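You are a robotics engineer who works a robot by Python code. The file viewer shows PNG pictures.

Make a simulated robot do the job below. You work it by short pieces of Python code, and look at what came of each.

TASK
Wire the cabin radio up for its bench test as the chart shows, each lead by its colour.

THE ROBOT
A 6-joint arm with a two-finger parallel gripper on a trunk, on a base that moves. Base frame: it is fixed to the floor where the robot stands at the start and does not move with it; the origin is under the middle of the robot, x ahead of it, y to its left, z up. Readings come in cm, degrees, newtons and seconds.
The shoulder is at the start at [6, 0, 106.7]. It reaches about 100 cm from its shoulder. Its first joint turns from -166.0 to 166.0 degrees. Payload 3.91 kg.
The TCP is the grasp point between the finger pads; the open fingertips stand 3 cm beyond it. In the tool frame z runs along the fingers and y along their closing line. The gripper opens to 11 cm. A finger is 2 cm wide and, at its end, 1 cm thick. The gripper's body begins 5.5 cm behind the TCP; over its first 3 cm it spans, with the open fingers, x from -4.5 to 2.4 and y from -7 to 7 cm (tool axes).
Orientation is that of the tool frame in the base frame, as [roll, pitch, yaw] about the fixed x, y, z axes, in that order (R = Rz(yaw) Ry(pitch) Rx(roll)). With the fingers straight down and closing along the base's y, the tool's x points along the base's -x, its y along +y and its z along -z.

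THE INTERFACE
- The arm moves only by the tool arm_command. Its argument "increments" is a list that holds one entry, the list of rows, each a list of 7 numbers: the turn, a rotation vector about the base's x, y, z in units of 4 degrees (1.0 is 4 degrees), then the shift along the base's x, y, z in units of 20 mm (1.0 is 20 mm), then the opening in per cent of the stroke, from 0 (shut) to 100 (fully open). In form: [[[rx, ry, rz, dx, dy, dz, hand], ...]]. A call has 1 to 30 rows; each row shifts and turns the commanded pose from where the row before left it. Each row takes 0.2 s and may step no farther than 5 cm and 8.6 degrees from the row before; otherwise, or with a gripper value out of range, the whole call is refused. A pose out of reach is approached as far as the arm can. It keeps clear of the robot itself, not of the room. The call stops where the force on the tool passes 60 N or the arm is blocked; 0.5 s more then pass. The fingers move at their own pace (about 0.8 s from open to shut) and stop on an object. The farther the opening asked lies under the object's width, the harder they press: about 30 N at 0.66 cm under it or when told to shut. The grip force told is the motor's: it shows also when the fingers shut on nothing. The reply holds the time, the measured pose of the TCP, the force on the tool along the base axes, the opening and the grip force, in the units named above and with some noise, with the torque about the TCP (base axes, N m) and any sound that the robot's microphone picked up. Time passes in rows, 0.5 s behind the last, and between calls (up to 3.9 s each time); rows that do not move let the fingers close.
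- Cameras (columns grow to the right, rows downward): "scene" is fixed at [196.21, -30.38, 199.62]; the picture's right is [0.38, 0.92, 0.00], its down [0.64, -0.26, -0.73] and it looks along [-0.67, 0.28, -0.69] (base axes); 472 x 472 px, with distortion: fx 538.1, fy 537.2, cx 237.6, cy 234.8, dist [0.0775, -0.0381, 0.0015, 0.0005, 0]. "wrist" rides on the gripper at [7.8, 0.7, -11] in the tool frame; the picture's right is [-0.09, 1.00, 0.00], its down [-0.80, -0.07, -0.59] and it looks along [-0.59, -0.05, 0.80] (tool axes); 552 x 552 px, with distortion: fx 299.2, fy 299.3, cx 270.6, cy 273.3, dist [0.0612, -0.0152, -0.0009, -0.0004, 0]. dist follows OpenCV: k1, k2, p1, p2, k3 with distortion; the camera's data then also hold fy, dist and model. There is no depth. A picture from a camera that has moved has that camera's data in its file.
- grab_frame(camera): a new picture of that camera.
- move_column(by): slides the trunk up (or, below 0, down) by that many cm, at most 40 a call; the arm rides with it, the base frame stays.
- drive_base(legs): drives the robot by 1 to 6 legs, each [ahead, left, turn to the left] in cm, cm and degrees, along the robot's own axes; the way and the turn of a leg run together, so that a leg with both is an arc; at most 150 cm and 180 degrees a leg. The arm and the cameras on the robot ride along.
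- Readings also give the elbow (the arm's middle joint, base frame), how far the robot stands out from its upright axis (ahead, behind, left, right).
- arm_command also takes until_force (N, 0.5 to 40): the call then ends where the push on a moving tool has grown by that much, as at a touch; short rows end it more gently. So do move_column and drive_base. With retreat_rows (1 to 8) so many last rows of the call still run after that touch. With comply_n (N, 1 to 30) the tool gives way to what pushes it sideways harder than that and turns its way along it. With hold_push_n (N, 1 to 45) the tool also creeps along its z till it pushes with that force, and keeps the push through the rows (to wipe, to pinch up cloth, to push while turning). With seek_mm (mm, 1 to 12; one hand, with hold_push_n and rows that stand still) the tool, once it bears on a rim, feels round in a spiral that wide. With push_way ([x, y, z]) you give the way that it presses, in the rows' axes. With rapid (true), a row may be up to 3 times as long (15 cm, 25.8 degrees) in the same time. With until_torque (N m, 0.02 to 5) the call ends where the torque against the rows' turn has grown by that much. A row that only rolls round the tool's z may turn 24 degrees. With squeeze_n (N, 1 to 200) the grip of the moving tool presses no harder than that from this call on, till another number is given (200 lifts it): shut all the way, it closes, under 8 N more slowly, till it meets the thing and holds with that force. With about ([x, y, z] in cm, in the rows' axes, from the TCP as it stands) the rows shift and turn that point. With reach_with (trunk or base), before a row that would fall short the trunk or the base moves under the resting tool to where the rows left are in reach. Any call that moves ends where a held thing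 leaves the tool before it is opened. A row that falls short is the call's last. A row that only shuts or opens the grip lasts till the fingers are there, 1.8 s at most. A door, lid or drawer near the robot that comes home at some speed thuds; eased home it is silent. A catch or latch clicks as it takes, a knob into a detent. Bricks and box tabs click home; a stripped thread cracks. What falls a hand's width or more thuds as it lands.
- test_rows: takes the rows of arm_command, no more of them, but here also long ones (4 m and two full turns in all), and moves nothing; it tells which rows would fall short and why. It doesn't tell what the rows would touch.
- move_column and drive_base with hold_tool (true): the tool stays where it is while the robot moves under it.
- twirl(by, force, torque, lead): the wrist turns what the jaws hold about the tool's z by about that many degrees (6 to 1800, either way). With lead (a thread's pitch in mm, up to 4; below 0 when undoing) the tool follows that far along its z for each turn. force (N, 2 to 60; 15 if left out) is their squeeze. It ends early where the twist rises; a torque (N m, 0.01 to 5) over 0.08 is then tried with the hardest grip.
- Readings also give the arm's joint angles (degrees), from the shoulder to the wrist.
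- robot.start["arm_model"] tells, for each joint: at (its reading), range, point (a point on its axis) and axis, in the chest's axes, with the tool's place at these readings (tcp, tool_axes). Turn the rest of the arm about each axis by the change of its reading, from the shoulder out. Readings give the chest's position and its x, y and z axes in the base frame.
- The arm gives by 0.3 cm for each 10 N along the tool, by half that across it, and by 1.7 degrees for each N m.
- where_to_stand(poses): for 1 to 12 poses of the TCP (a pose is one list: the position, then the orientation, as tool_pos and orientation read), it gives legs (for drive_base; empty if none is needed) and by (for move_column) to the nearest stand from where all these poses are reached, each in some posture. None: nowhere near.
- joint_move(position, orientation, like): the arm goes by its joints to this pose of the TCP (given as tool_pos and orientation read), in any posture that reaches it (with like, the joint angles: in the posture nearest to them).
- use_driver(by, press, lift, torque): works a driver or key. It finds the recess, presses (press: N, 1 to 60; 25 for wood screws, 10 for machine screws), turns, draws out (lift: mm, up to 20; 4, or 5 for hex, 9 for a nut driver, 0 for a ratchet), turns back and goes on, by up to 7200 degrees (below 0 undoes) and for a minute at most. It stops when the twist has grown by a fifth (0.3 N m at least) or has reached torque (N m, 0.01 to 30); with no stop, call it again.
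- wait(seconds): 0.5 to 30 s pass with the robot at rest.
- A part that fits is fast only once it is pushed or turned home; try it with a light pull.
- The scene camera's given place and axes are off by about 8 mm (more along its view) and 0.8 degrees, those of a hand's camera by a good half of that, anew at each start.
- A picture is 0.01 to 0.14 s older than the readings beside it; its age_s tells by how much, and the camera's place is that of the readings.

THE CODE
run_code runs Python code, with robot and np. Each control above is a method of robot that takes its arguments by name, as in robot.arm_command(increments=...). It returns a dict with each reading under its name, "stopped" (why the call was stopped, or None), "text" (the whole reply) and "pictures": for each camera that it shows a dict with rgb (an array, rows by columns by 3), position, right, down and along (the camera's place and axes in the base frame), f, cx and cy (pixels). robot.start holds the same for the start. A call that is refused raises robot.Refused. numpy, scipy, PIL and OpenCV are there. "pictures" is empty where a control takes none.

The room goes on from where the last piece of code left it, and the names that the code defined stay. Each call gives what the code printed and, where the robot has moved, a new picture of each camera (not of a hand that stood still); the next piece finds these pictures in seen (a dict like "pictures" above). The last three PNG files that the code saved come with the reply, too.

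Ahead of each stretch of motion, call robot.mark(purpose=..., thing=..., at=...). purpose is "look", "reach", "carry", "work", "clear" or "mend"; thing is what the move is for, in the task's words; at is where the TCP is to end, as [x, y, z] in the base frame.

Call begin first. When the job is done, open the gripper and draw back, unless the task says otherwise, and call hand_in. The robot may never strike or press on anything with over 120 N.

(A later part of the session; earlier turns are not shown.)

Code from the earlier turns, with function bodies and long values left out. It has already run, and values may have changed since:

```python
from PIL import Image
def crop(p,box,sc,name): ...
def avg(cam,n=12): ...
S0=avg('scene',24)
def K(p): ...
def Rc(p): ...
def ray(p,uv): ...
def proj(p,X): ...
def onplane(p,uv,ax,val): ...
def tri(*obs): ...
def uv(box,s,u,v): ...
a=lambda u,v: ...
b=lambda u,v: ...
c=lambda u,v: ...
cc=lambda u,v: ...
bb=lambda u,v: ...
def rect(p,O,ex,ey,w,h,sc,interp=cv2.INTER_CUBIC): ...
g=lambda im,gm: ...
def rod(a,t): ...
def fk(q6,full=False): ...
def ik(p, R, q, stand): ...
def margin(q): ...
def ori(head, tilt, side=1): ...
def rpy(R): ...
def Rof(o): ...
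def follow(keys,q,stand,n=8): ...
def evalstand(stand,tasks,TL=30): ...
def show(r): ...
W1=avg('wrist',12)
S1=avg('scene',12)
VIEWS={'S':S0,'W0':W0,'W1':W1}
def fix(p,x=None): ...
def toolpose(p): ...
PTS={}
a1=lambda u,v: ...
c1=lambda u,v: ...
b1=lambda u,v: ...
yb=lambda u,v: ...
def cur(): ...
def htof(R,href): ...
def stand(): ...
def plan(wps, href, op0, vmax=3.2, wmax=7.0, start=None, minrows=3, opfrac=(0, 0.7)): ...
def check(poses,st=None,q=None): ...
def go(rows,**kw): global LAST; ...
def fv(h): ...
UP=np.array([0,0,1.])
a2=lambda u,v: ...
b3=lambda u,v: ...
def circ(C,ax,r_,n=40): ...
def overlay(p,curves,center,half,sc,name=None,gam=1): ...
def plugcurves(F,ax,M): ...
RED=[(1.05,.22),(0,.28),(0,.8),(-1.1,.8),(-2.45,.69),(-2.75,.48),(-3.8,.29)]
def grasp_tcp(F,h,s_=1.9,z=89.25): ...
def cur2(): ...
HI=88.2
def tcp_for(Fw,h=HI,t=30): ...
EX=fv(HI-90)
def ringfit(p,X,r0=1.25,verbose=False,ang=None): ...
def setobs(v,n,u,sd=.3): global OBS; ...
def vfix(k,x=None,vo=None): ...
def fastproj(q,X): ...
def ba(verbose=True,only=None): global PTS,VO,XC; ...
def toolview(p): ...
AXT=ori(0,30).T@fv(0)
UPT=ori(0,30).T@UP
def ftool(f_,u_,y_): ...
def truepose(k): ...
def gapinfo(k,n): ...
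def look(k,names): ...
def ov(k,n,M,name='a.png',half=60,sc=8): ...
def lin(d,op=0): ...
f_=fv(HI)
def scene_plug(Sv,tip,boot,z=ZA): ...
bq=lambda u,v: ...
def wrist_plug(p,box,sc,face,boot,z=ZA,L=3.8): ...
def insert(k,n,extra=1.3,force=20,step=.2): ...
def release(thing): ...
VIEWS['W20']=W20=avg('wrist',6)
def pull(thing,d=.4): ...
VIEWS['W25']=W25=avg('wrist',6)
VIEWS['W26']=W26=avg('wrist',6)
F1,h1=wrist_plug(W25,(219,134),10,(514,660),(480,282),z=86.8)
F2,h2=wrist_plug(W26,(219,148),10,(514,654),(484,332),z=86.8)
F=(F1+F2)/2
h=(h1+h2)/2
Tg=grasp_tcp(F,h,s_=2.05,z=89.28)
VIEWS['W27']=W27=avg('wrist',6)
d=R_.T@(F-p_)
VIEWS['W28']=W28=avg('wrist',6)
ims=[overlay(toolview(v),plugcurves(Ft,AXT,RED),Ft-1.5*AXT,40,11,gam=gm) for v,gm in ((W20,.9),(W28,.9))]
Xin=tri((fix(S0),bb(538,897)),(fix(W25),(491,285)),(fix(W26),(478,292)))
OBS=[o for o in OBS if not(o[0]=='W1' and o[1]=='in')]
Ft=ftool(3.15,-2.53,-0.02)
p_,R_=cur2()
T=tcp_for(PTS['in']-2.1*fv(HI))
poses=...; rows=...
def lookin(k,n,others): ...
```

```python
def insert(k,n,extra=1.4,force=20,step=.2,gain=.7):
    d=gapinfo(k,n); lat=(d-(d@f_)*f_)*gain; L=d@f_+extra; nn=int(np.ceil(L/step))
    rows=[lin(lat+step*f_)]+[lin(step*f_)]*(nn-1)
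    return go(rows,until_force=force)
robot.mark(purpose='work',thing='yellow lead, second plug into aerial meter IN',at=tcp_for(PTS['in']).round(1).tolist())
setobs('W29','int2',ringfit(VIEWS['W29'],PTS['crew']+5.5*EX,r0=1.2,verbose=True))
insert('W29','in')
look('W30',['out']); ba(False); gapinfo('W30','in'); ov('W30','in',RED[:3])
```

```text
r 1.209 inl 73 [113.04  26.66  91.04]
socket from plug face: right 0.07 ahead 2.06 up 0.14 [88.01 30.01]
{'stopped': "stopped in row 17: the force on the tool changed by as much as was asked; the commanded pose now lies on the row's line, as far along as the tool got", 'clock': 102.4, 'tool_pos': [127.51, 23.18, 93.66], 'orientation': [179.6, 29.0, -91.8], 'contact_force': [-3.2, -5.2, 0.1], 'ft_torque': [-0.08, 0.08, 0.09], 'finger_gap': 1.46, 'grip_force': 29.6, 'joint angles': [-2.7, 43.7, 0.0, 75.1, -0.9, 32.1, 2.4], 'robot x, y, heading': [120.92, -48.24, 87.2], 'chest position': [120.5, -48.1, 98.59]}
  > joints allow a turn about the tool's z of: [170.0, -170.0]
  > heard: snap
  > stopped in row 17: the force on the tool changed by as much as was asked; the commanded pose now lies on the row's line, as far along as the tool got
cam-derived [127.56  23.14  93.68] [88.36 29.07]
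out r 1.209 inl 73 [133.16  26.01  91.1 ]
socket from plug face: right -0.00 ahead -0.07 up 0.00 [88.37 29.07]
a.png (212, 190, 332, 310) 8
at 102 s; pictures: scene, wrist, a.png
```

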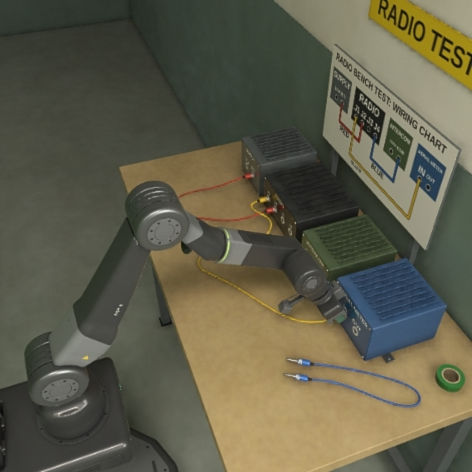

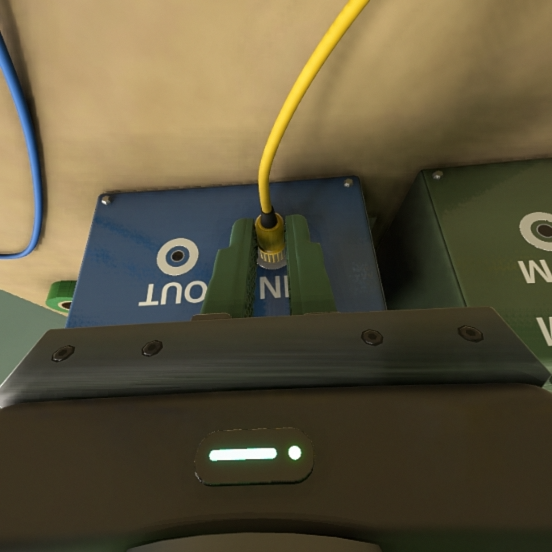

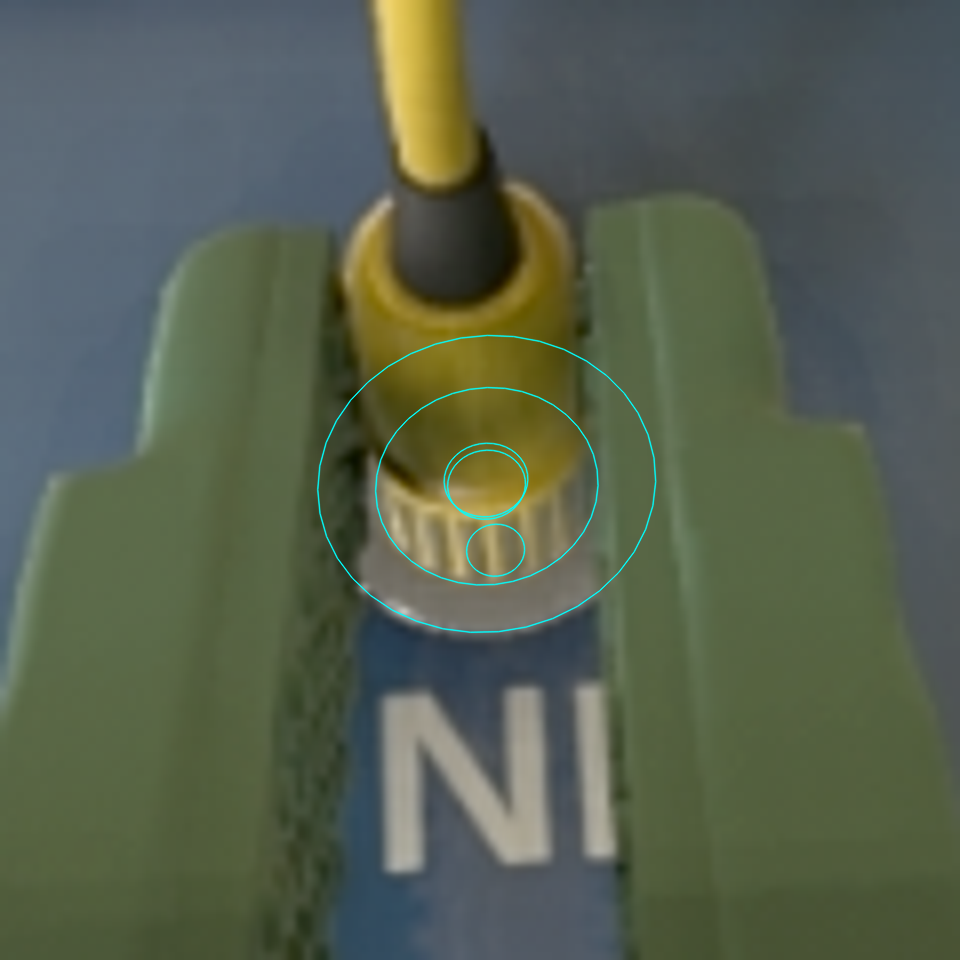

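```python
r,mv=pull('yellow lead, second plug',.36)
S5=avg('scene',12); crop(S5,(265,265,365,395),8,'a.png'); 
q=fix(S1); cp=proj(q,W1['position'])[0]; print(cp, np.linalg.norm(W1['position']-q['position']))
cp5=proj(fix(S5),VIEWS['W30']['position'])[0]; print(cp5, np.linalg.norm(VIEWS['W30']['position']-q['position']))
def boxcurves(p_,R_,c,hx,hy,hz):
    V=np.array([[sx*hx,sy*hy,sz*hz] for sx in(-1,1) for sy in(-1,1) for sz in(-1,1)])
    W=(c+V@R_.T); E=[(0,1),(0,2),(0,4),(1,3),(1,5),(2,3),(2,6),(3,7),(4,5),(4,6),(5,7),(6,7)]
    return [W[list(e)] for e in E]
w=fix(VIEWS['W30']); cc_=w['position']-1.2*w['along']
im1=overlay(S5,boxcurves(None,Rc(w),cc_,2,1.5,1.2),w['position'],25,16,gam=.7)
im2=overlay(S5,[],w['position'],25,16,gam=.7)
Image.fromarray(np.hstack([im1,im2])).save('b.png')
for tp,bt in [(yb(518,693),yb(792,741)),(yb(487,843),yb(772,894))]: scene_plug(S0,tp,bt,86.82)
print(onplane(fix(S0),bb(627,1103),2,86.0), onplane(fix(S0),bb(665,968),1,25.85))
```

```text
{'stopped': None, 'clock': 103.8, 'tool_pos': [127.52, 23.15, 93.61], 'orientation': [179.7, 29.9, -91.5], 'contact_force': [-4.3, 2.3, -1.7], 'ft_torque': [-0.03, 0.11, 0.17], 'finger_gap': 1.46, 'grip_force': 30.2, 'joint angles': [-2.6, 43.4, 0.0, 75.9, -1.0, 30.7, 2.1], 'robot x, y, heading': [120.91, -48.25, 87.2], 'chest position': [120.51, -47.86, 98.68]}
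  > mean force: [-4.65, 2.97, -1.91]
  > joints allow a turn about the tool's z of: [170.0, -170.0]
cam-derived [127.36  23.19  93.52] [88.71 29.99]
moved 0.01
[115.09  93.04] 136.26630331810418
[289.81 307.88] 128.8218887855348
tip [131.51   8.43  86.82] boot [135.24  13.94  86.82] len 6.65 head -124.1
tip [134.95   5.91  86.82] boot [138.73  11.5   86.82] len 6.75 head -124.0
[138.42  26.08  86.  ] [138.79  25.85  98.66]
at 104 s; pictures: scene, wrist, a.png, b.png
```

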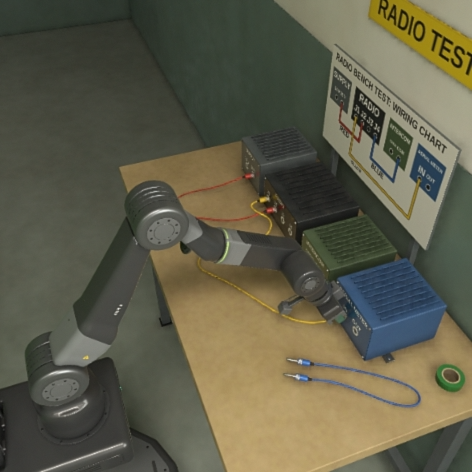

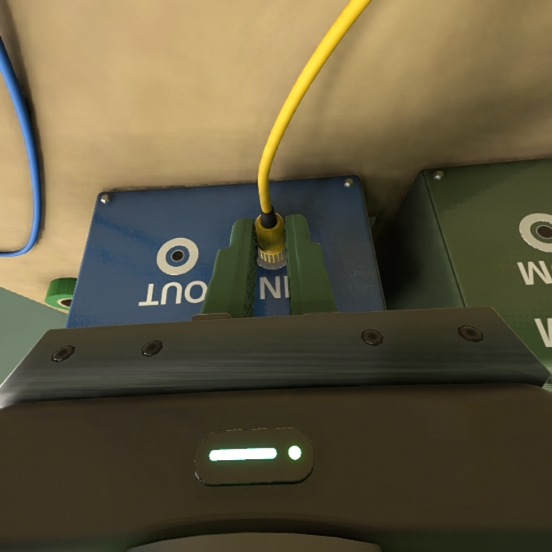

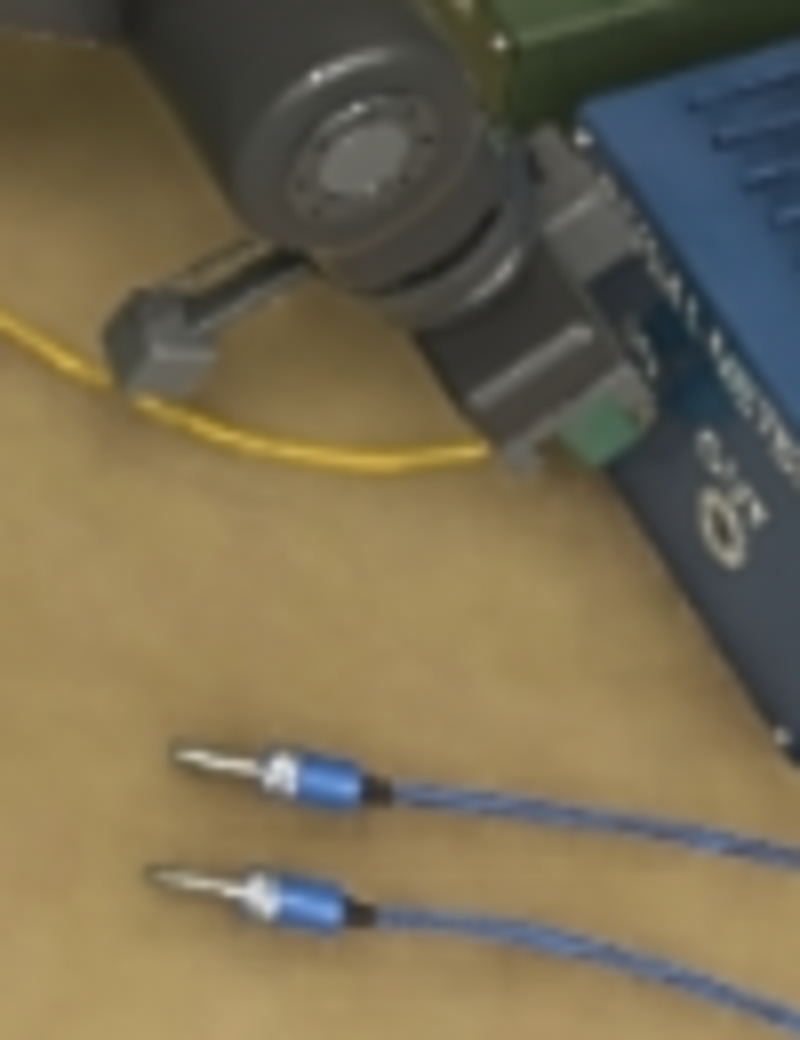

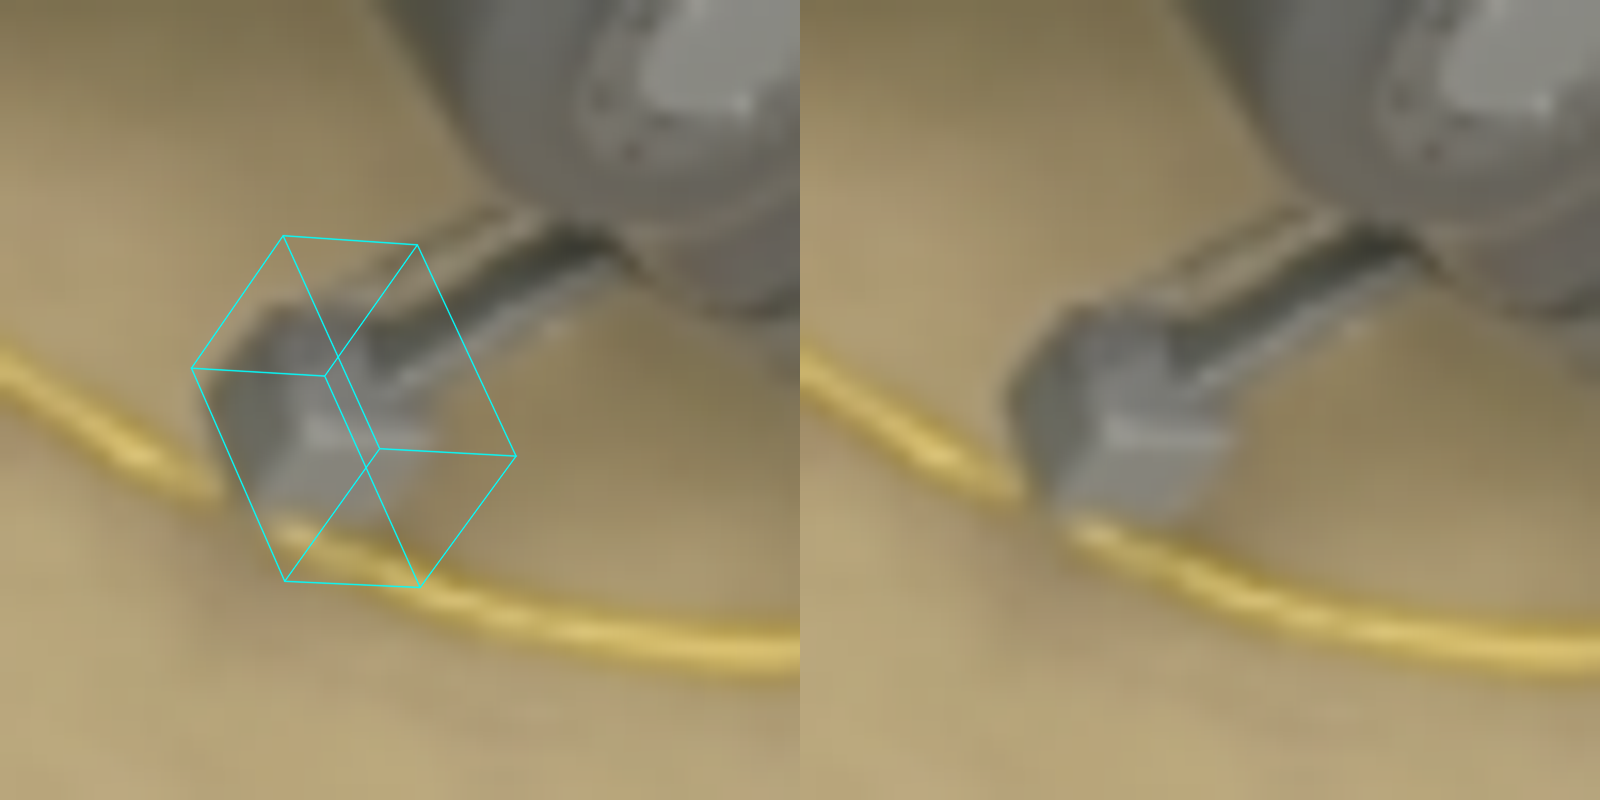

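```python
release('yellow lead, second plug')
VIEWS['W31']=W31=avg('wrist',6); crop(g(W31['rgb'],.8),(0,100,552,330),2.5,'b.png')
setobs('W31','out',ringfit(W31,PTS['out'],r0=1.2))
h=235.9; F=np.array([135.24,13.94,86.82])+3.8*fv(h); Tg=grasp_tcp(F,h,s_=2.05,z=89.3); pre=Tg+4.6*UP-1.2*fv(h); print(Tg,pre)
rows,poses=plan([((131,14.5,99),125,30,29),((135.3,13,98),200,30,29),(pre,h,30,29)],88,29,start=cur2()); q=check(poses); check([(Tg,ori(h,30))],q=q)
print(robot.test_rows(increments=[rows])['text'])
robot.mark(purpose='reach',thing='blue lead, first plug',at=Tg.round(1).tolist())
go(rows)
VIEWS['W32']=W32=avg('wrist',6)
BLUE=[(2.8,.2),(0,.3),(0,.7),(-1.,.7),(-2.45,.69),(-2.75,.48),(-3.8,.29)]
overlay(W32,plugcurves(F,fv(h),BLUE),F-.5*fv(h),60,8,'a.png',.8);
```

```text
{'stopped': None, 'clock': 107.3, 'tool_pos': [127.62, 20.46, 98.16], 'orientation': [-180.0, 30.2, -91.9], 'contact_force': [0.2, -0.2, -0.5], 'ft_torque': [-0.01, 0.03, -0.04], 'finger_gap': 3.14, 'grip_force': 0.0, 'joint angles': [-2.7, 37.0, 0.0, 79.0, -1.8, 33.7, 3.2], 'robot x, y, heading': [120.92, -48.26, 87.2], 'chest position': [120.48, -47.98, 98.71]}
  > joints allow a turn about the tool's z of: [170.0, -170.0]
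cam-derived [127.63  20.42  98.03] [88.01 30.34]
[134.82  13.32  89.3 ] [135.49  14.31  93.9 ]
rows 23 end q [   9.   58.   44.   11.  105. -158.] err 0.01 margin 9.6 minJ6 33.9 maxstep 13.6
rows 1 end q [   9.   60.   49.   11.   99. -159.] err 0.0 margin 13.3 minJ6 98.8 maxstep 0
every row is in reach
{'stopped': None, 'clock': 112.3, 'tool_pos': [135.58, 14.43, 94.06], 'orientation': [180.0, 30.0, 55.5], 'contact_force': [-0.6, -0.2, -0.5], 'ft_torque': [-0.01, -0.05, -0.01], 'finger_gap': 3.14, 'grip_force': 0.0, 'joint angles': [9.4, 58.0, 0.0, 44.4, 11.4, 105.3, -157.3], 'robot x, y, heading': [120.92, -48.26, 87.2], 'chest position': [120.7, -47.98, 98.61]}
  > joints allow a turn about the tool's z of: [330.0, -10.0]
cam-derived [135.49  14.44  93.96] [235.49  30.1 ]
a.png (212, 132, 332, 252) 8
at 112 s; pictures: scene, wrist, b.png, a.png
```

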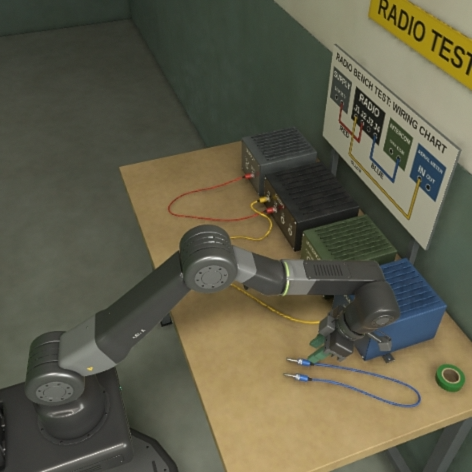

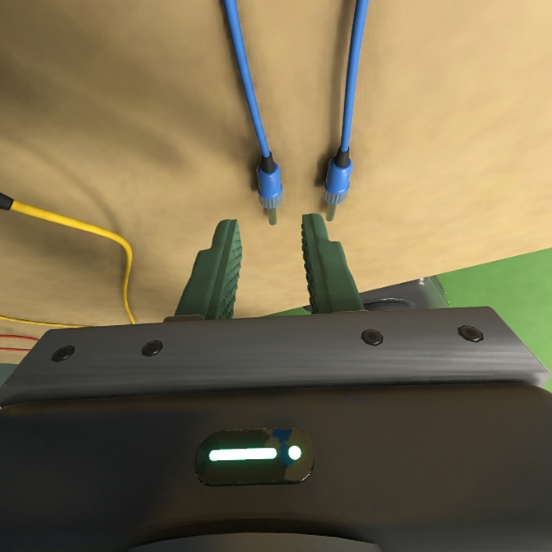

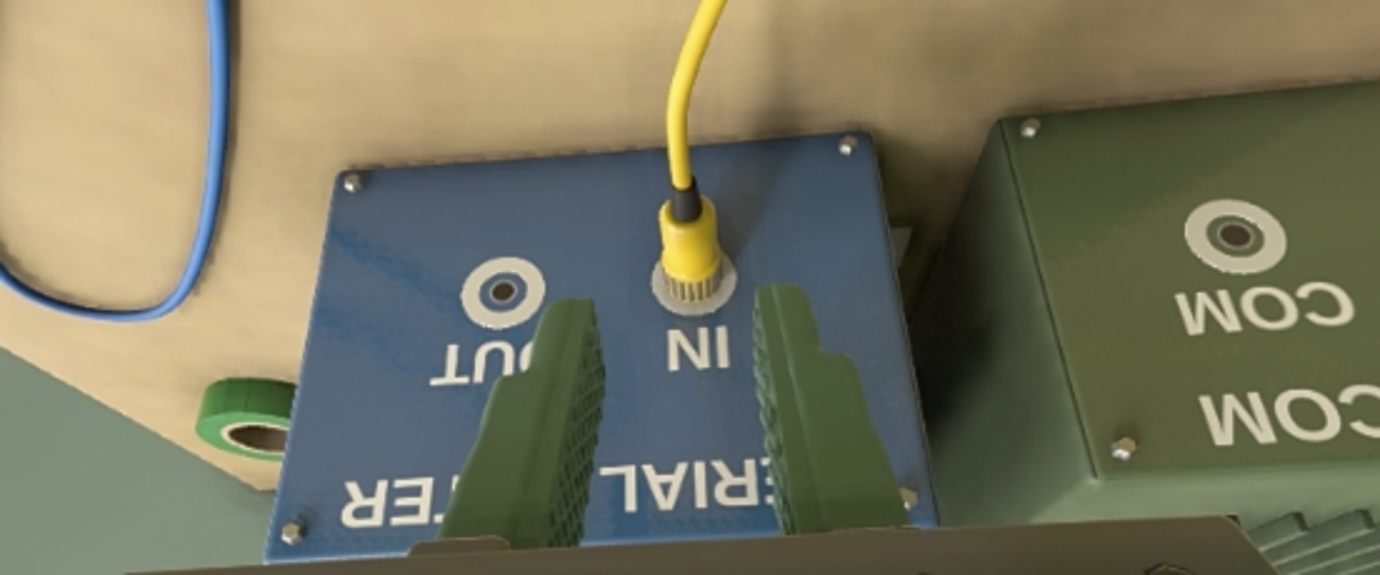

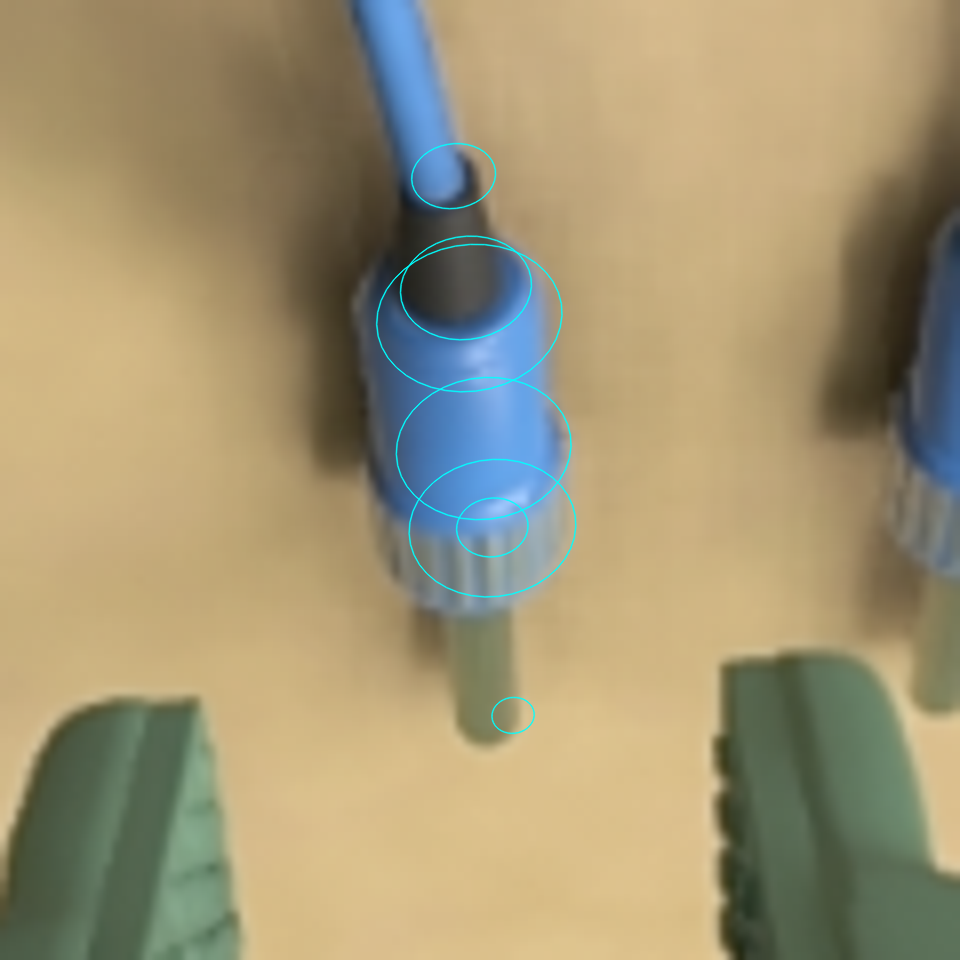

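```python
setobs('W31','int2',ringfit(W31,PTS['int2'],r0=1.2))
F,h=wrist_plug(W32,(212,132),8,(473,535),(440,180),z=86.8); 
b_,h2=scene_plug(W32,uv((212,132),8,488,722),uv((212,132),8,440,180),86.8); h=h2%360
BLUE=[(2.75,.27),(0,.29),(0,.8),(-1.1,.8),(-2.45,.69),(-2.75,.48),(-3.8,.29)]
overlay(W32,plugcurves(F,fv(h),BLUE),F-.5*fv(h),60,8,'a.png',.8)
Tg=grasp_tcp(F,h,s_=2.1,z=89.28); print(Tg)
robot.mark(purpose='reach',thing='blue lead, first plug',at=Tg.round(1).tolist())
rows,poses=plan([(Tg,h,30,29)],h,29,vmax=1.2,start=cur2()); check(poses)
go(rows,until_force=4)
VIEWS['W33']=W33=avg('wrist',6)
overlay(toolview(W33),plugcurves(ftool(3.13,-2.54,-0.01),AXT,BLUE),Ft-.5*AXT,60,8,'b.png',.8);
p_,R_=cur2(); d=R_.T@(F-p_); print(d@AXT,d@UPT,d[1])
```

```text
face [132.91  10.8   86.8 ] boot [135.13  13.96  86.8 ] len 3.86 head -125.2
tip [131.27   8.52  86.8 ] boot [135.13  13.96  86.8 ] len 6.67 head -125.4
a.png (210, 133, 330, 253) 8
[134.72  13.35  89.28]
rows 6 end q [   9.   59.   50.   12.   99. -157.] err 0.01 margin 10.0 minJ6 98.6 maxstep 1.6
{'stopped': None, 'clock': 114.7, 'tool_pos': [134.66, 13.29, 89.14], 'orientation': [180.0, 30.1, 54.8], 'contact_force': [0.5, 0.4, 0.8], 'ft_torque': [0.03, 0.01, -0.02], 'finger_gap': 3.14, 'grip_force': 0.1, 'joint angles': [9.0, 59.4, 0.0, 50.0, 11.6, 98.3, -157.7], 'robot x, y, heading': [120.92, -48.26, 87.2], 'chest position': [120.7, -47.99, 98.62]}
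  > joints allow a turn about the tool's z of: [330.0, -10.0]
cam-derived [134.72  13.32  89.06] [234.9   30.17]
b.png (211, 185, 331, 305) 8
3.036063665480772 -2.307595207395595 -0.016862971569787284
at 115 s; pictures: scene, wrist, a.png, b.png
```

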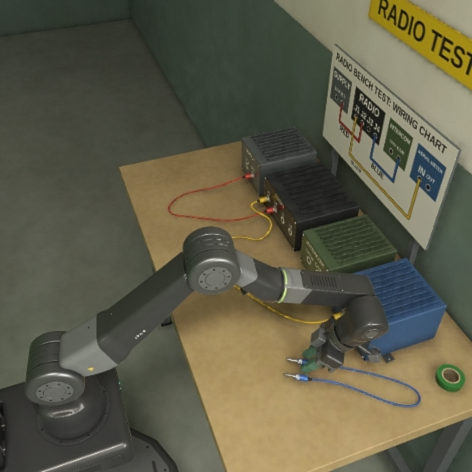

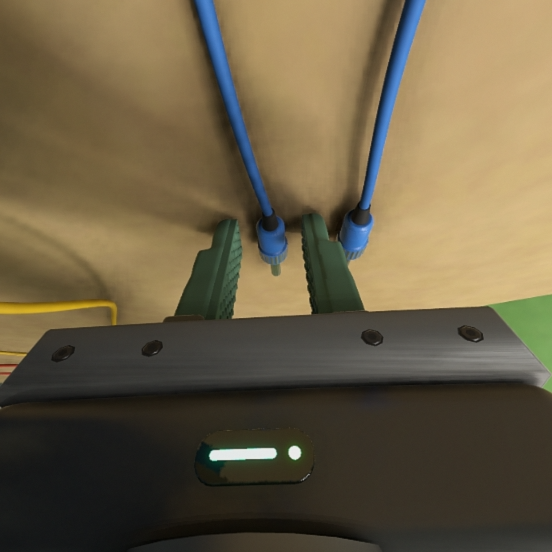

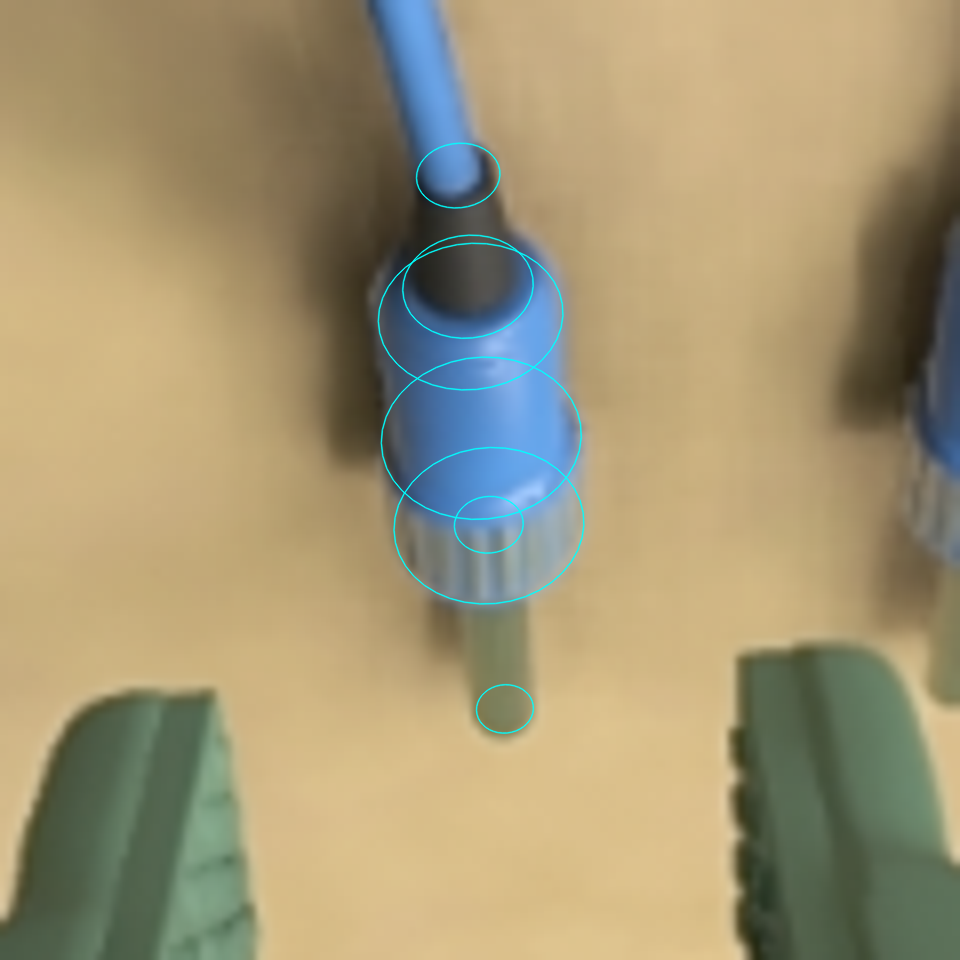

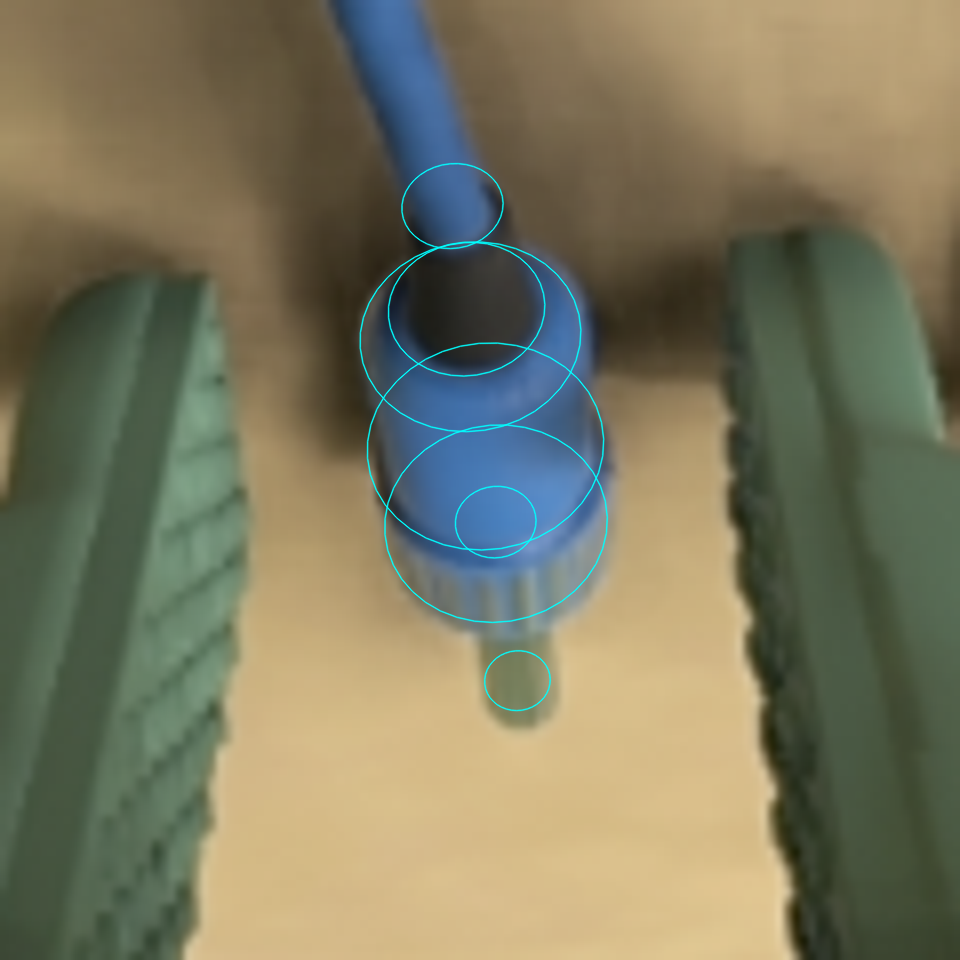

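```python
go([lin(.04*UP,24),lin([0,0,0]),lin([0,0,0])])
VIEWS['W34']=W34=avg('wrist',6)
Ft=ftool(3.15,-2.43,-0.01)
overlay(toolview(W34),plugcurves(Ft,AXT,BLUE),Ft-.5*AXT,45,11,'a.png',gam=.8);
ba(only=['int2','crew','J4'])
```

```text
{'stopped': None, 'clock': 116.0, 'tool_pos': [134.61, 13.29, 89.16], 'orientation': [180.0, 29.8, 54.9], 'contact_force': [0.5, 0.3, 0.9], 'ft_torque': [0.0, -0.01, 0.01], 'finger_gap': 1.46, 'grip_force': 30.3, 'joint angles': [8.9, 59.1, 0.0, 50.3, 11.5, 97.8, -157.7], 'robot x, y, heading': [120.91, -48.26, 87.2], 'chest position': [120.7, -47.98, 98.61]}
  > mean force: [0.49, 0.18, 0.11]
  > joints allow a turn about the tool's z of: [330.0, -10.0]
cam-derived [134.64  13.27  89.  ] [234.88  29.75]
a.png (226, 202, 316, 292) 11
wrist [ 0.02  0.15  0.17  0.19  0.07 -0.69] sd [0.03 0.04 0.05 0.11 0.09 0.07] 
scene [-0.21  0.17  0.05  0.01 -0.17  0.25]
J4 [95.05 27.36 91.08] sd [0.05 0.06 0.05] S[0.3 0.2] W1[0.4 0.2] W15[-0.1 -0. ] W16[-0.1  0.1] W17[-0.2 -0.2] W21[-0.3  0.1] W22[0.5 0. ]
crew [107.55  26.91  91.05] sd [0.06 0.08 0.07] S[0.1 1.1] W1[-0.  -0.2]
int2 [113.05  26.73  91.05] sd [0.06 0.08 0.07] S[ 0.4 -0.2] W29[-0. -0.] W31[0.1 0.1]
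fingers [ 0.1 -0.4  1.   1.8 -0.6  0.1 -0.5  1.2  2.2 -0.3 -2.1 -0.4  2.1 -0.1
 -2.2 -0.4]
{'W6': array([ 0.05,  0.01, -0.05, -0.02,  0.04, -0.03]), 'W7': array([-0.04, -0.05, -0.04, -0.01,  0.05, -0.01]), 'W8': array([-0.03, -0.14, -0.01, -0.02, -0.02, -0.02]), 'W9': array([ 0.04,  0.02,  0.03,  0.01, -0.05,  0.01])}
at 116 s; pictures: scene, wrist, a.png
```

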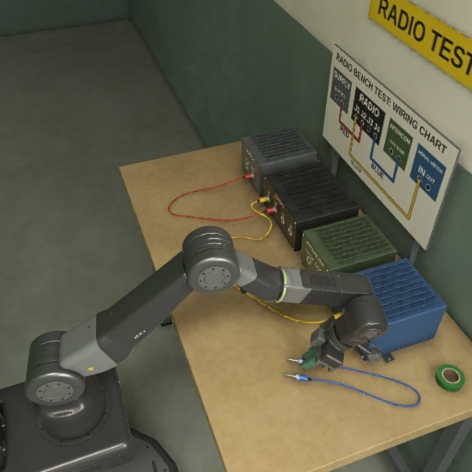

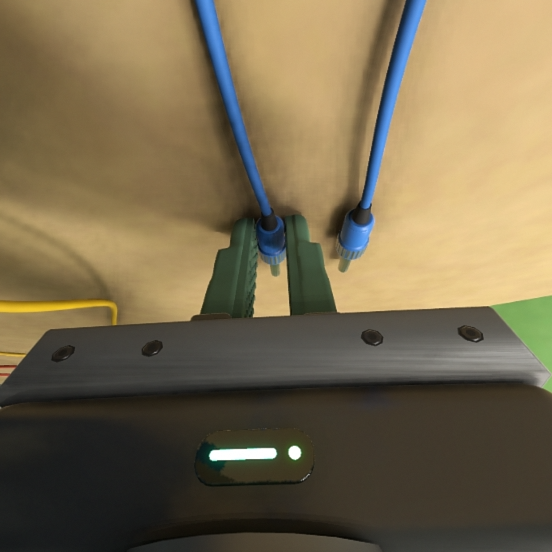

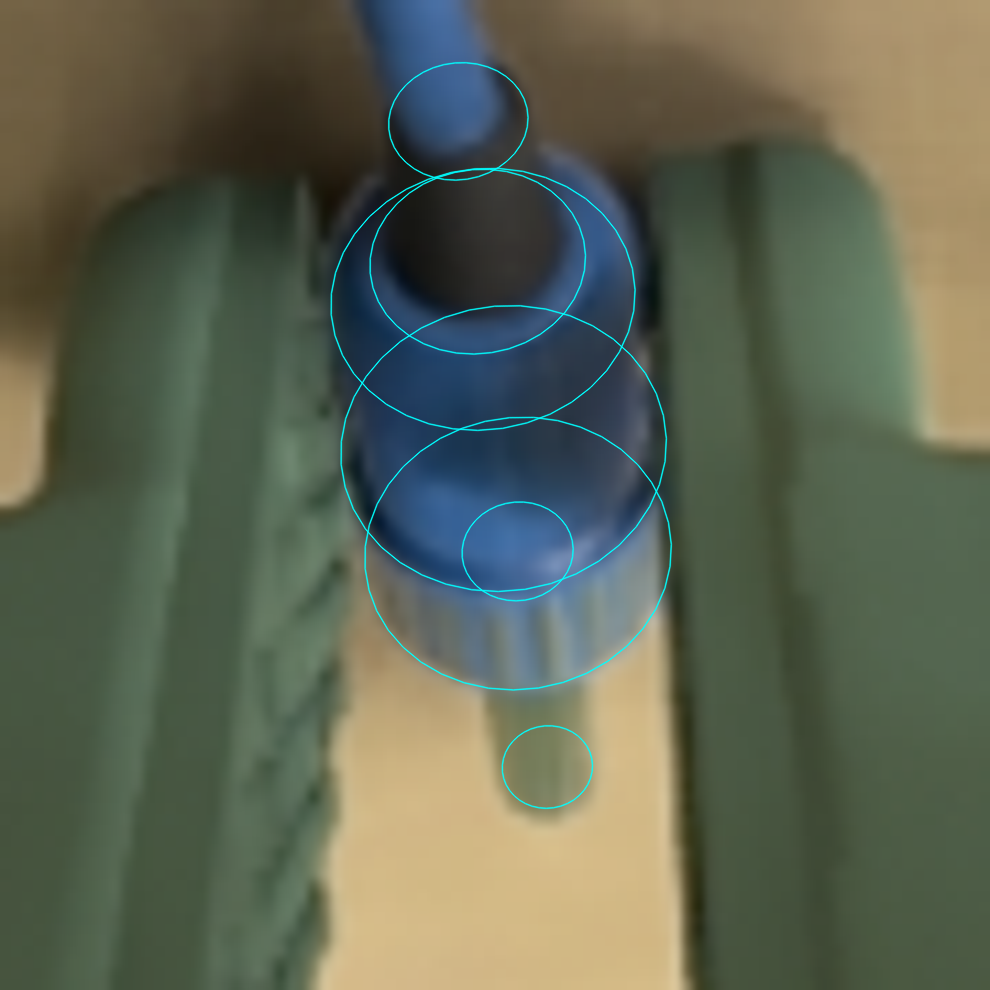

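```python
Ft=ftool(3.12,-2.41,-0.02); p_,R_=cur2()
T=tcp_for(PTS['int2']-4.1*fv(HI)); print(T)
robot.mark(purpose='carry',thing='blue lead, first plug to intercom COM',at=tcp_for(PTS['int2']).round(1).tolist())
rows,poses=plan([(p_+[-.4,-.6,4],h-5,30,0),((127,12,96.5),175,30,0),((115.5,13.5,95),110,30,0),(T-2.3*fv(HI),HI+1,30,0),(T,HI,30,0)],h,0,start=(p_,R_),vmax=2.8); check(poses)
go(rows)
lookin('W35','int2',['crew']); ov('W35','int2',BLUE[:3])
```

```text
[112.8   19.52  93.46]
rows 25 end q [-19.  41.  85. -20.  27.  34.] err 0.01 margin 14.8 minJ6 23.2 maxstep 18.2
{'stopped': None, 'clock': 122.0, 'tool_pos': [113.02, 19.56, 93.62], 'orientation': [-179.7, 29.9, -91.9], 'contact_force': [-0.1, 0.6, -0.4], 'ft_torque': [-0.01, -0.03, 0.02], 'finger_gap': 1.46, 'grip_force': 29.9, 'joint angles': [-18.5, 40.3, 0.0, 85.1, -19.6, 27.3, 33.0], 'robot x, y, heading': [120.92, -48.26, 87.2], 'chest position': [120.5, -48.06, 98.7]}
  > joints allow a turn about the tool's z of: [140.0, -200.0]
cam-derived [112.92  19.54  93.7 ] [87.99 29.83]
crew r 1.212 inl 73 [107.52  26.91  91.11]
int2 r 1.2 inl 18 [113.06  26.74  91.13]
int2 [113.05  26.71  91.08]
socket from plug face: right -0.14 ahead 4.06 up -0.17 [87.99 29.81]
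a.png (212, 191, 332, 311) 8
at 122 s; pictures: scene, wrist, a.png
```

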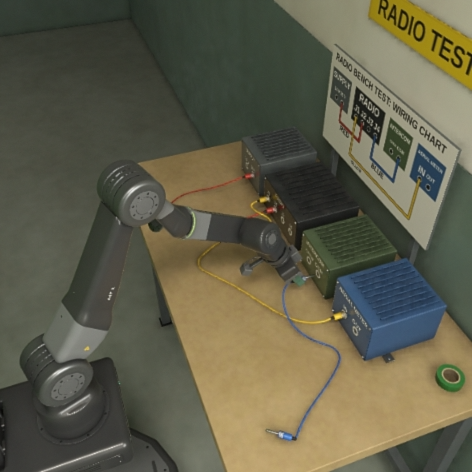

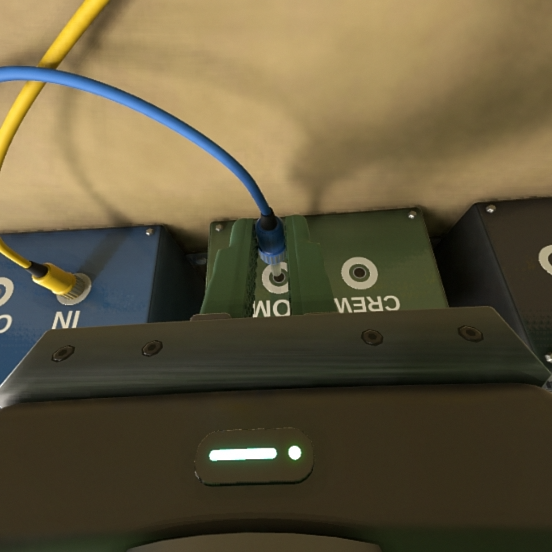

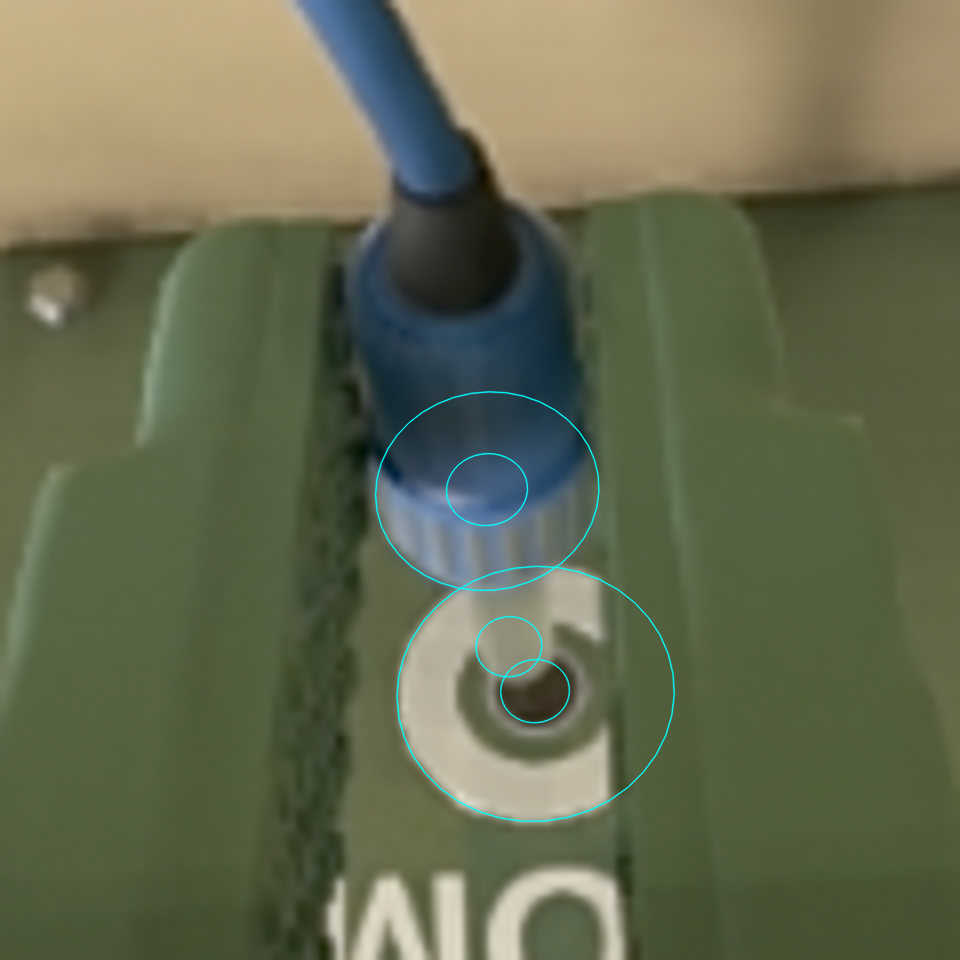

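```python
Ft=ftool(3.12,-2.41,0.02)
robot.mark(purpose='work',thing='blue lead, first plug into intercom COM',at=tcp_for(PTS['int2']).round(1).tolist())
insert('W35','int2',step=.22)
look('W36',['crew']); ba(False); gapinfo('W36','int2'); ov('W36','int2',BLUE[:3])
```

```text
socket from plug face: right -0.10 ahead 4.06 up -0.17 [87.99 29.81]
{'stopped': "stopped in row 23: the force on the tool changed by as much as was asked; the commanded pose now lies on the row's line, as far along as the tool got", 'clock': 127.2, 'tool_pos': [112.97, 23.59, 93.54], 'orientation': [-179.6, 29.2, -91.8], 'contact_force': [-0.6, -6.7, 2.8], 'ft_torque': [-0.04, 0.04, -0.01], 'finger_gap': 1.46, 'grip_force': 30.2, 'joint angles': [-17.5, 44.7, 0.0, 76.2, -15.9, 32.0, 28.3], 'robot x, y, heading': [120.92, -48.24, 87.2], 'chest position': [120.53, -48.15, 98.58]}
  > joints allow a turn about the tool's z of: [140.0, -200.0]
  > heard: snap
  > stopped in row 23: the force on the tool changed by as much as was asked; the commanded pose now lies on the row's line, as far along as the tool got
cam-derived [112.99  23.59  93.5 ] [87.94 29.24]
crew r 1.202 inl 73 [107.63  26.88  91.03]
socket from plug face: right 0.04 ahead 0.03 up -0.02 [87.95 29.24]
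a.png (213, 191, 333, 311) 8
at 127 s; pictures: scene, wrist, a.png
```

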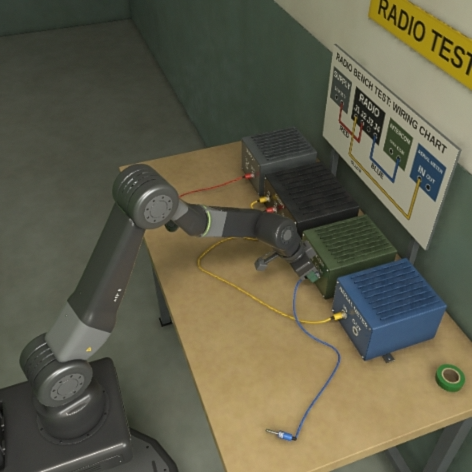

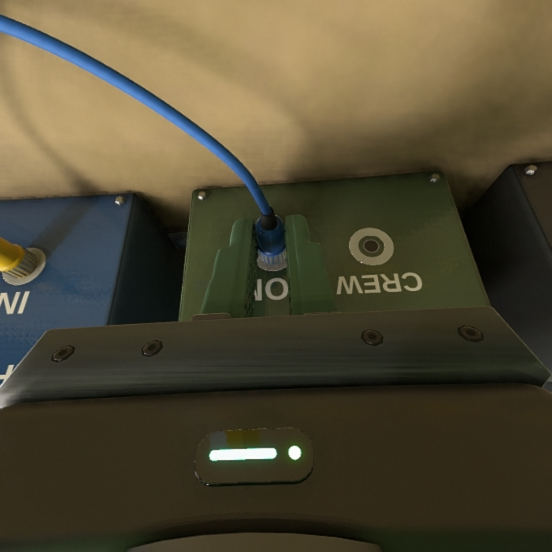

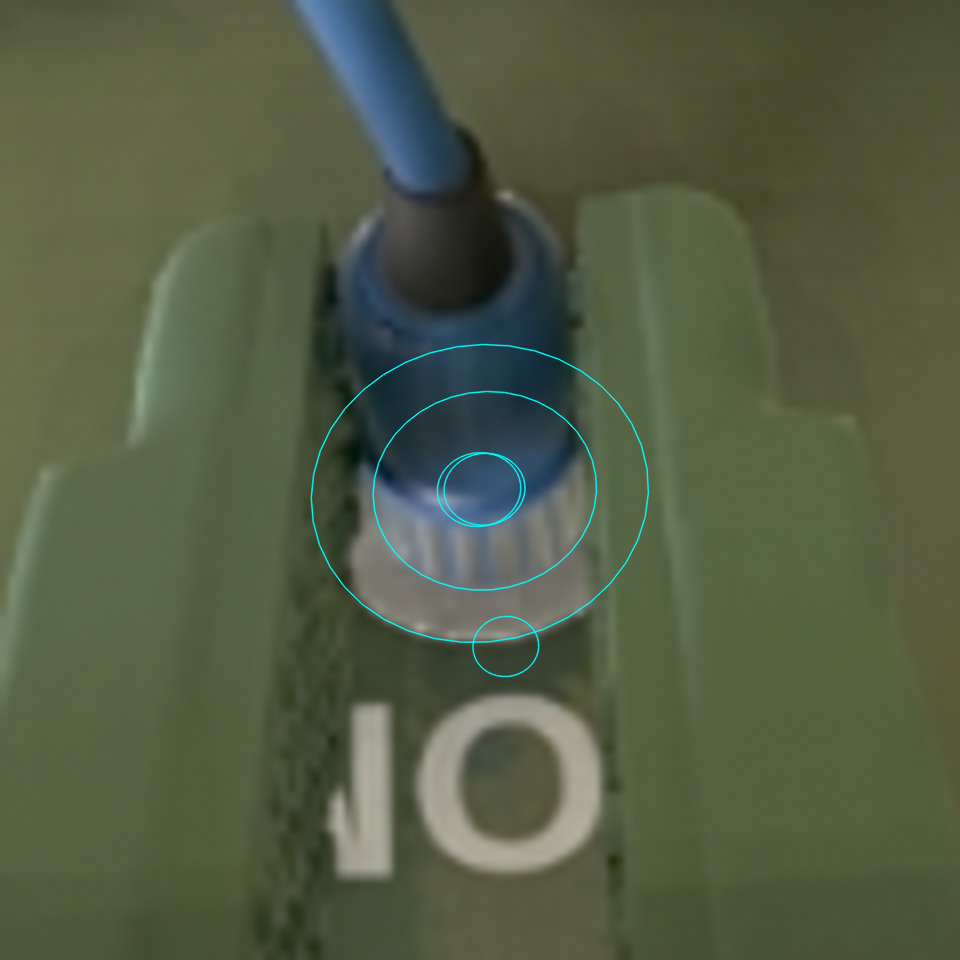

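```python
r,mv=pull('blue lead, first plug',.4)
S6=avg('scene',12); crop(S6,(255,405,315,455),16,'a.png')
```

```text
{'stopped': None, 'clock': 128.7, 'tool_pos': [112.99, 23.53, 93.41], 'orientation': [-180.0, 30.0, -91.9], 'contact_force': [0.2, 3.6, 2.4], 'ft_torque': [0.08, -0.06, -0.02], 'finger_gap': 1.46, 'grip_force': 29.7, 'joint angles': [-17.5, 44.4, 0.0, 77.2, -16.8, 30.5, 29.3], 'robot x, y, heading': [120.92, -48.25, 87.2], 'chest position': [120.43, -47.91, 98.63]}
  > mean force: [0.9, 2.92, 2.56]
  > joints allow a turn about the tool's z of: [140.0, -200.0]
cam-derived [112.94  23.57  93.42] [87.91 30.05]
moved -0.04
at 129 s; pictures: scene, wrist, a.png
```

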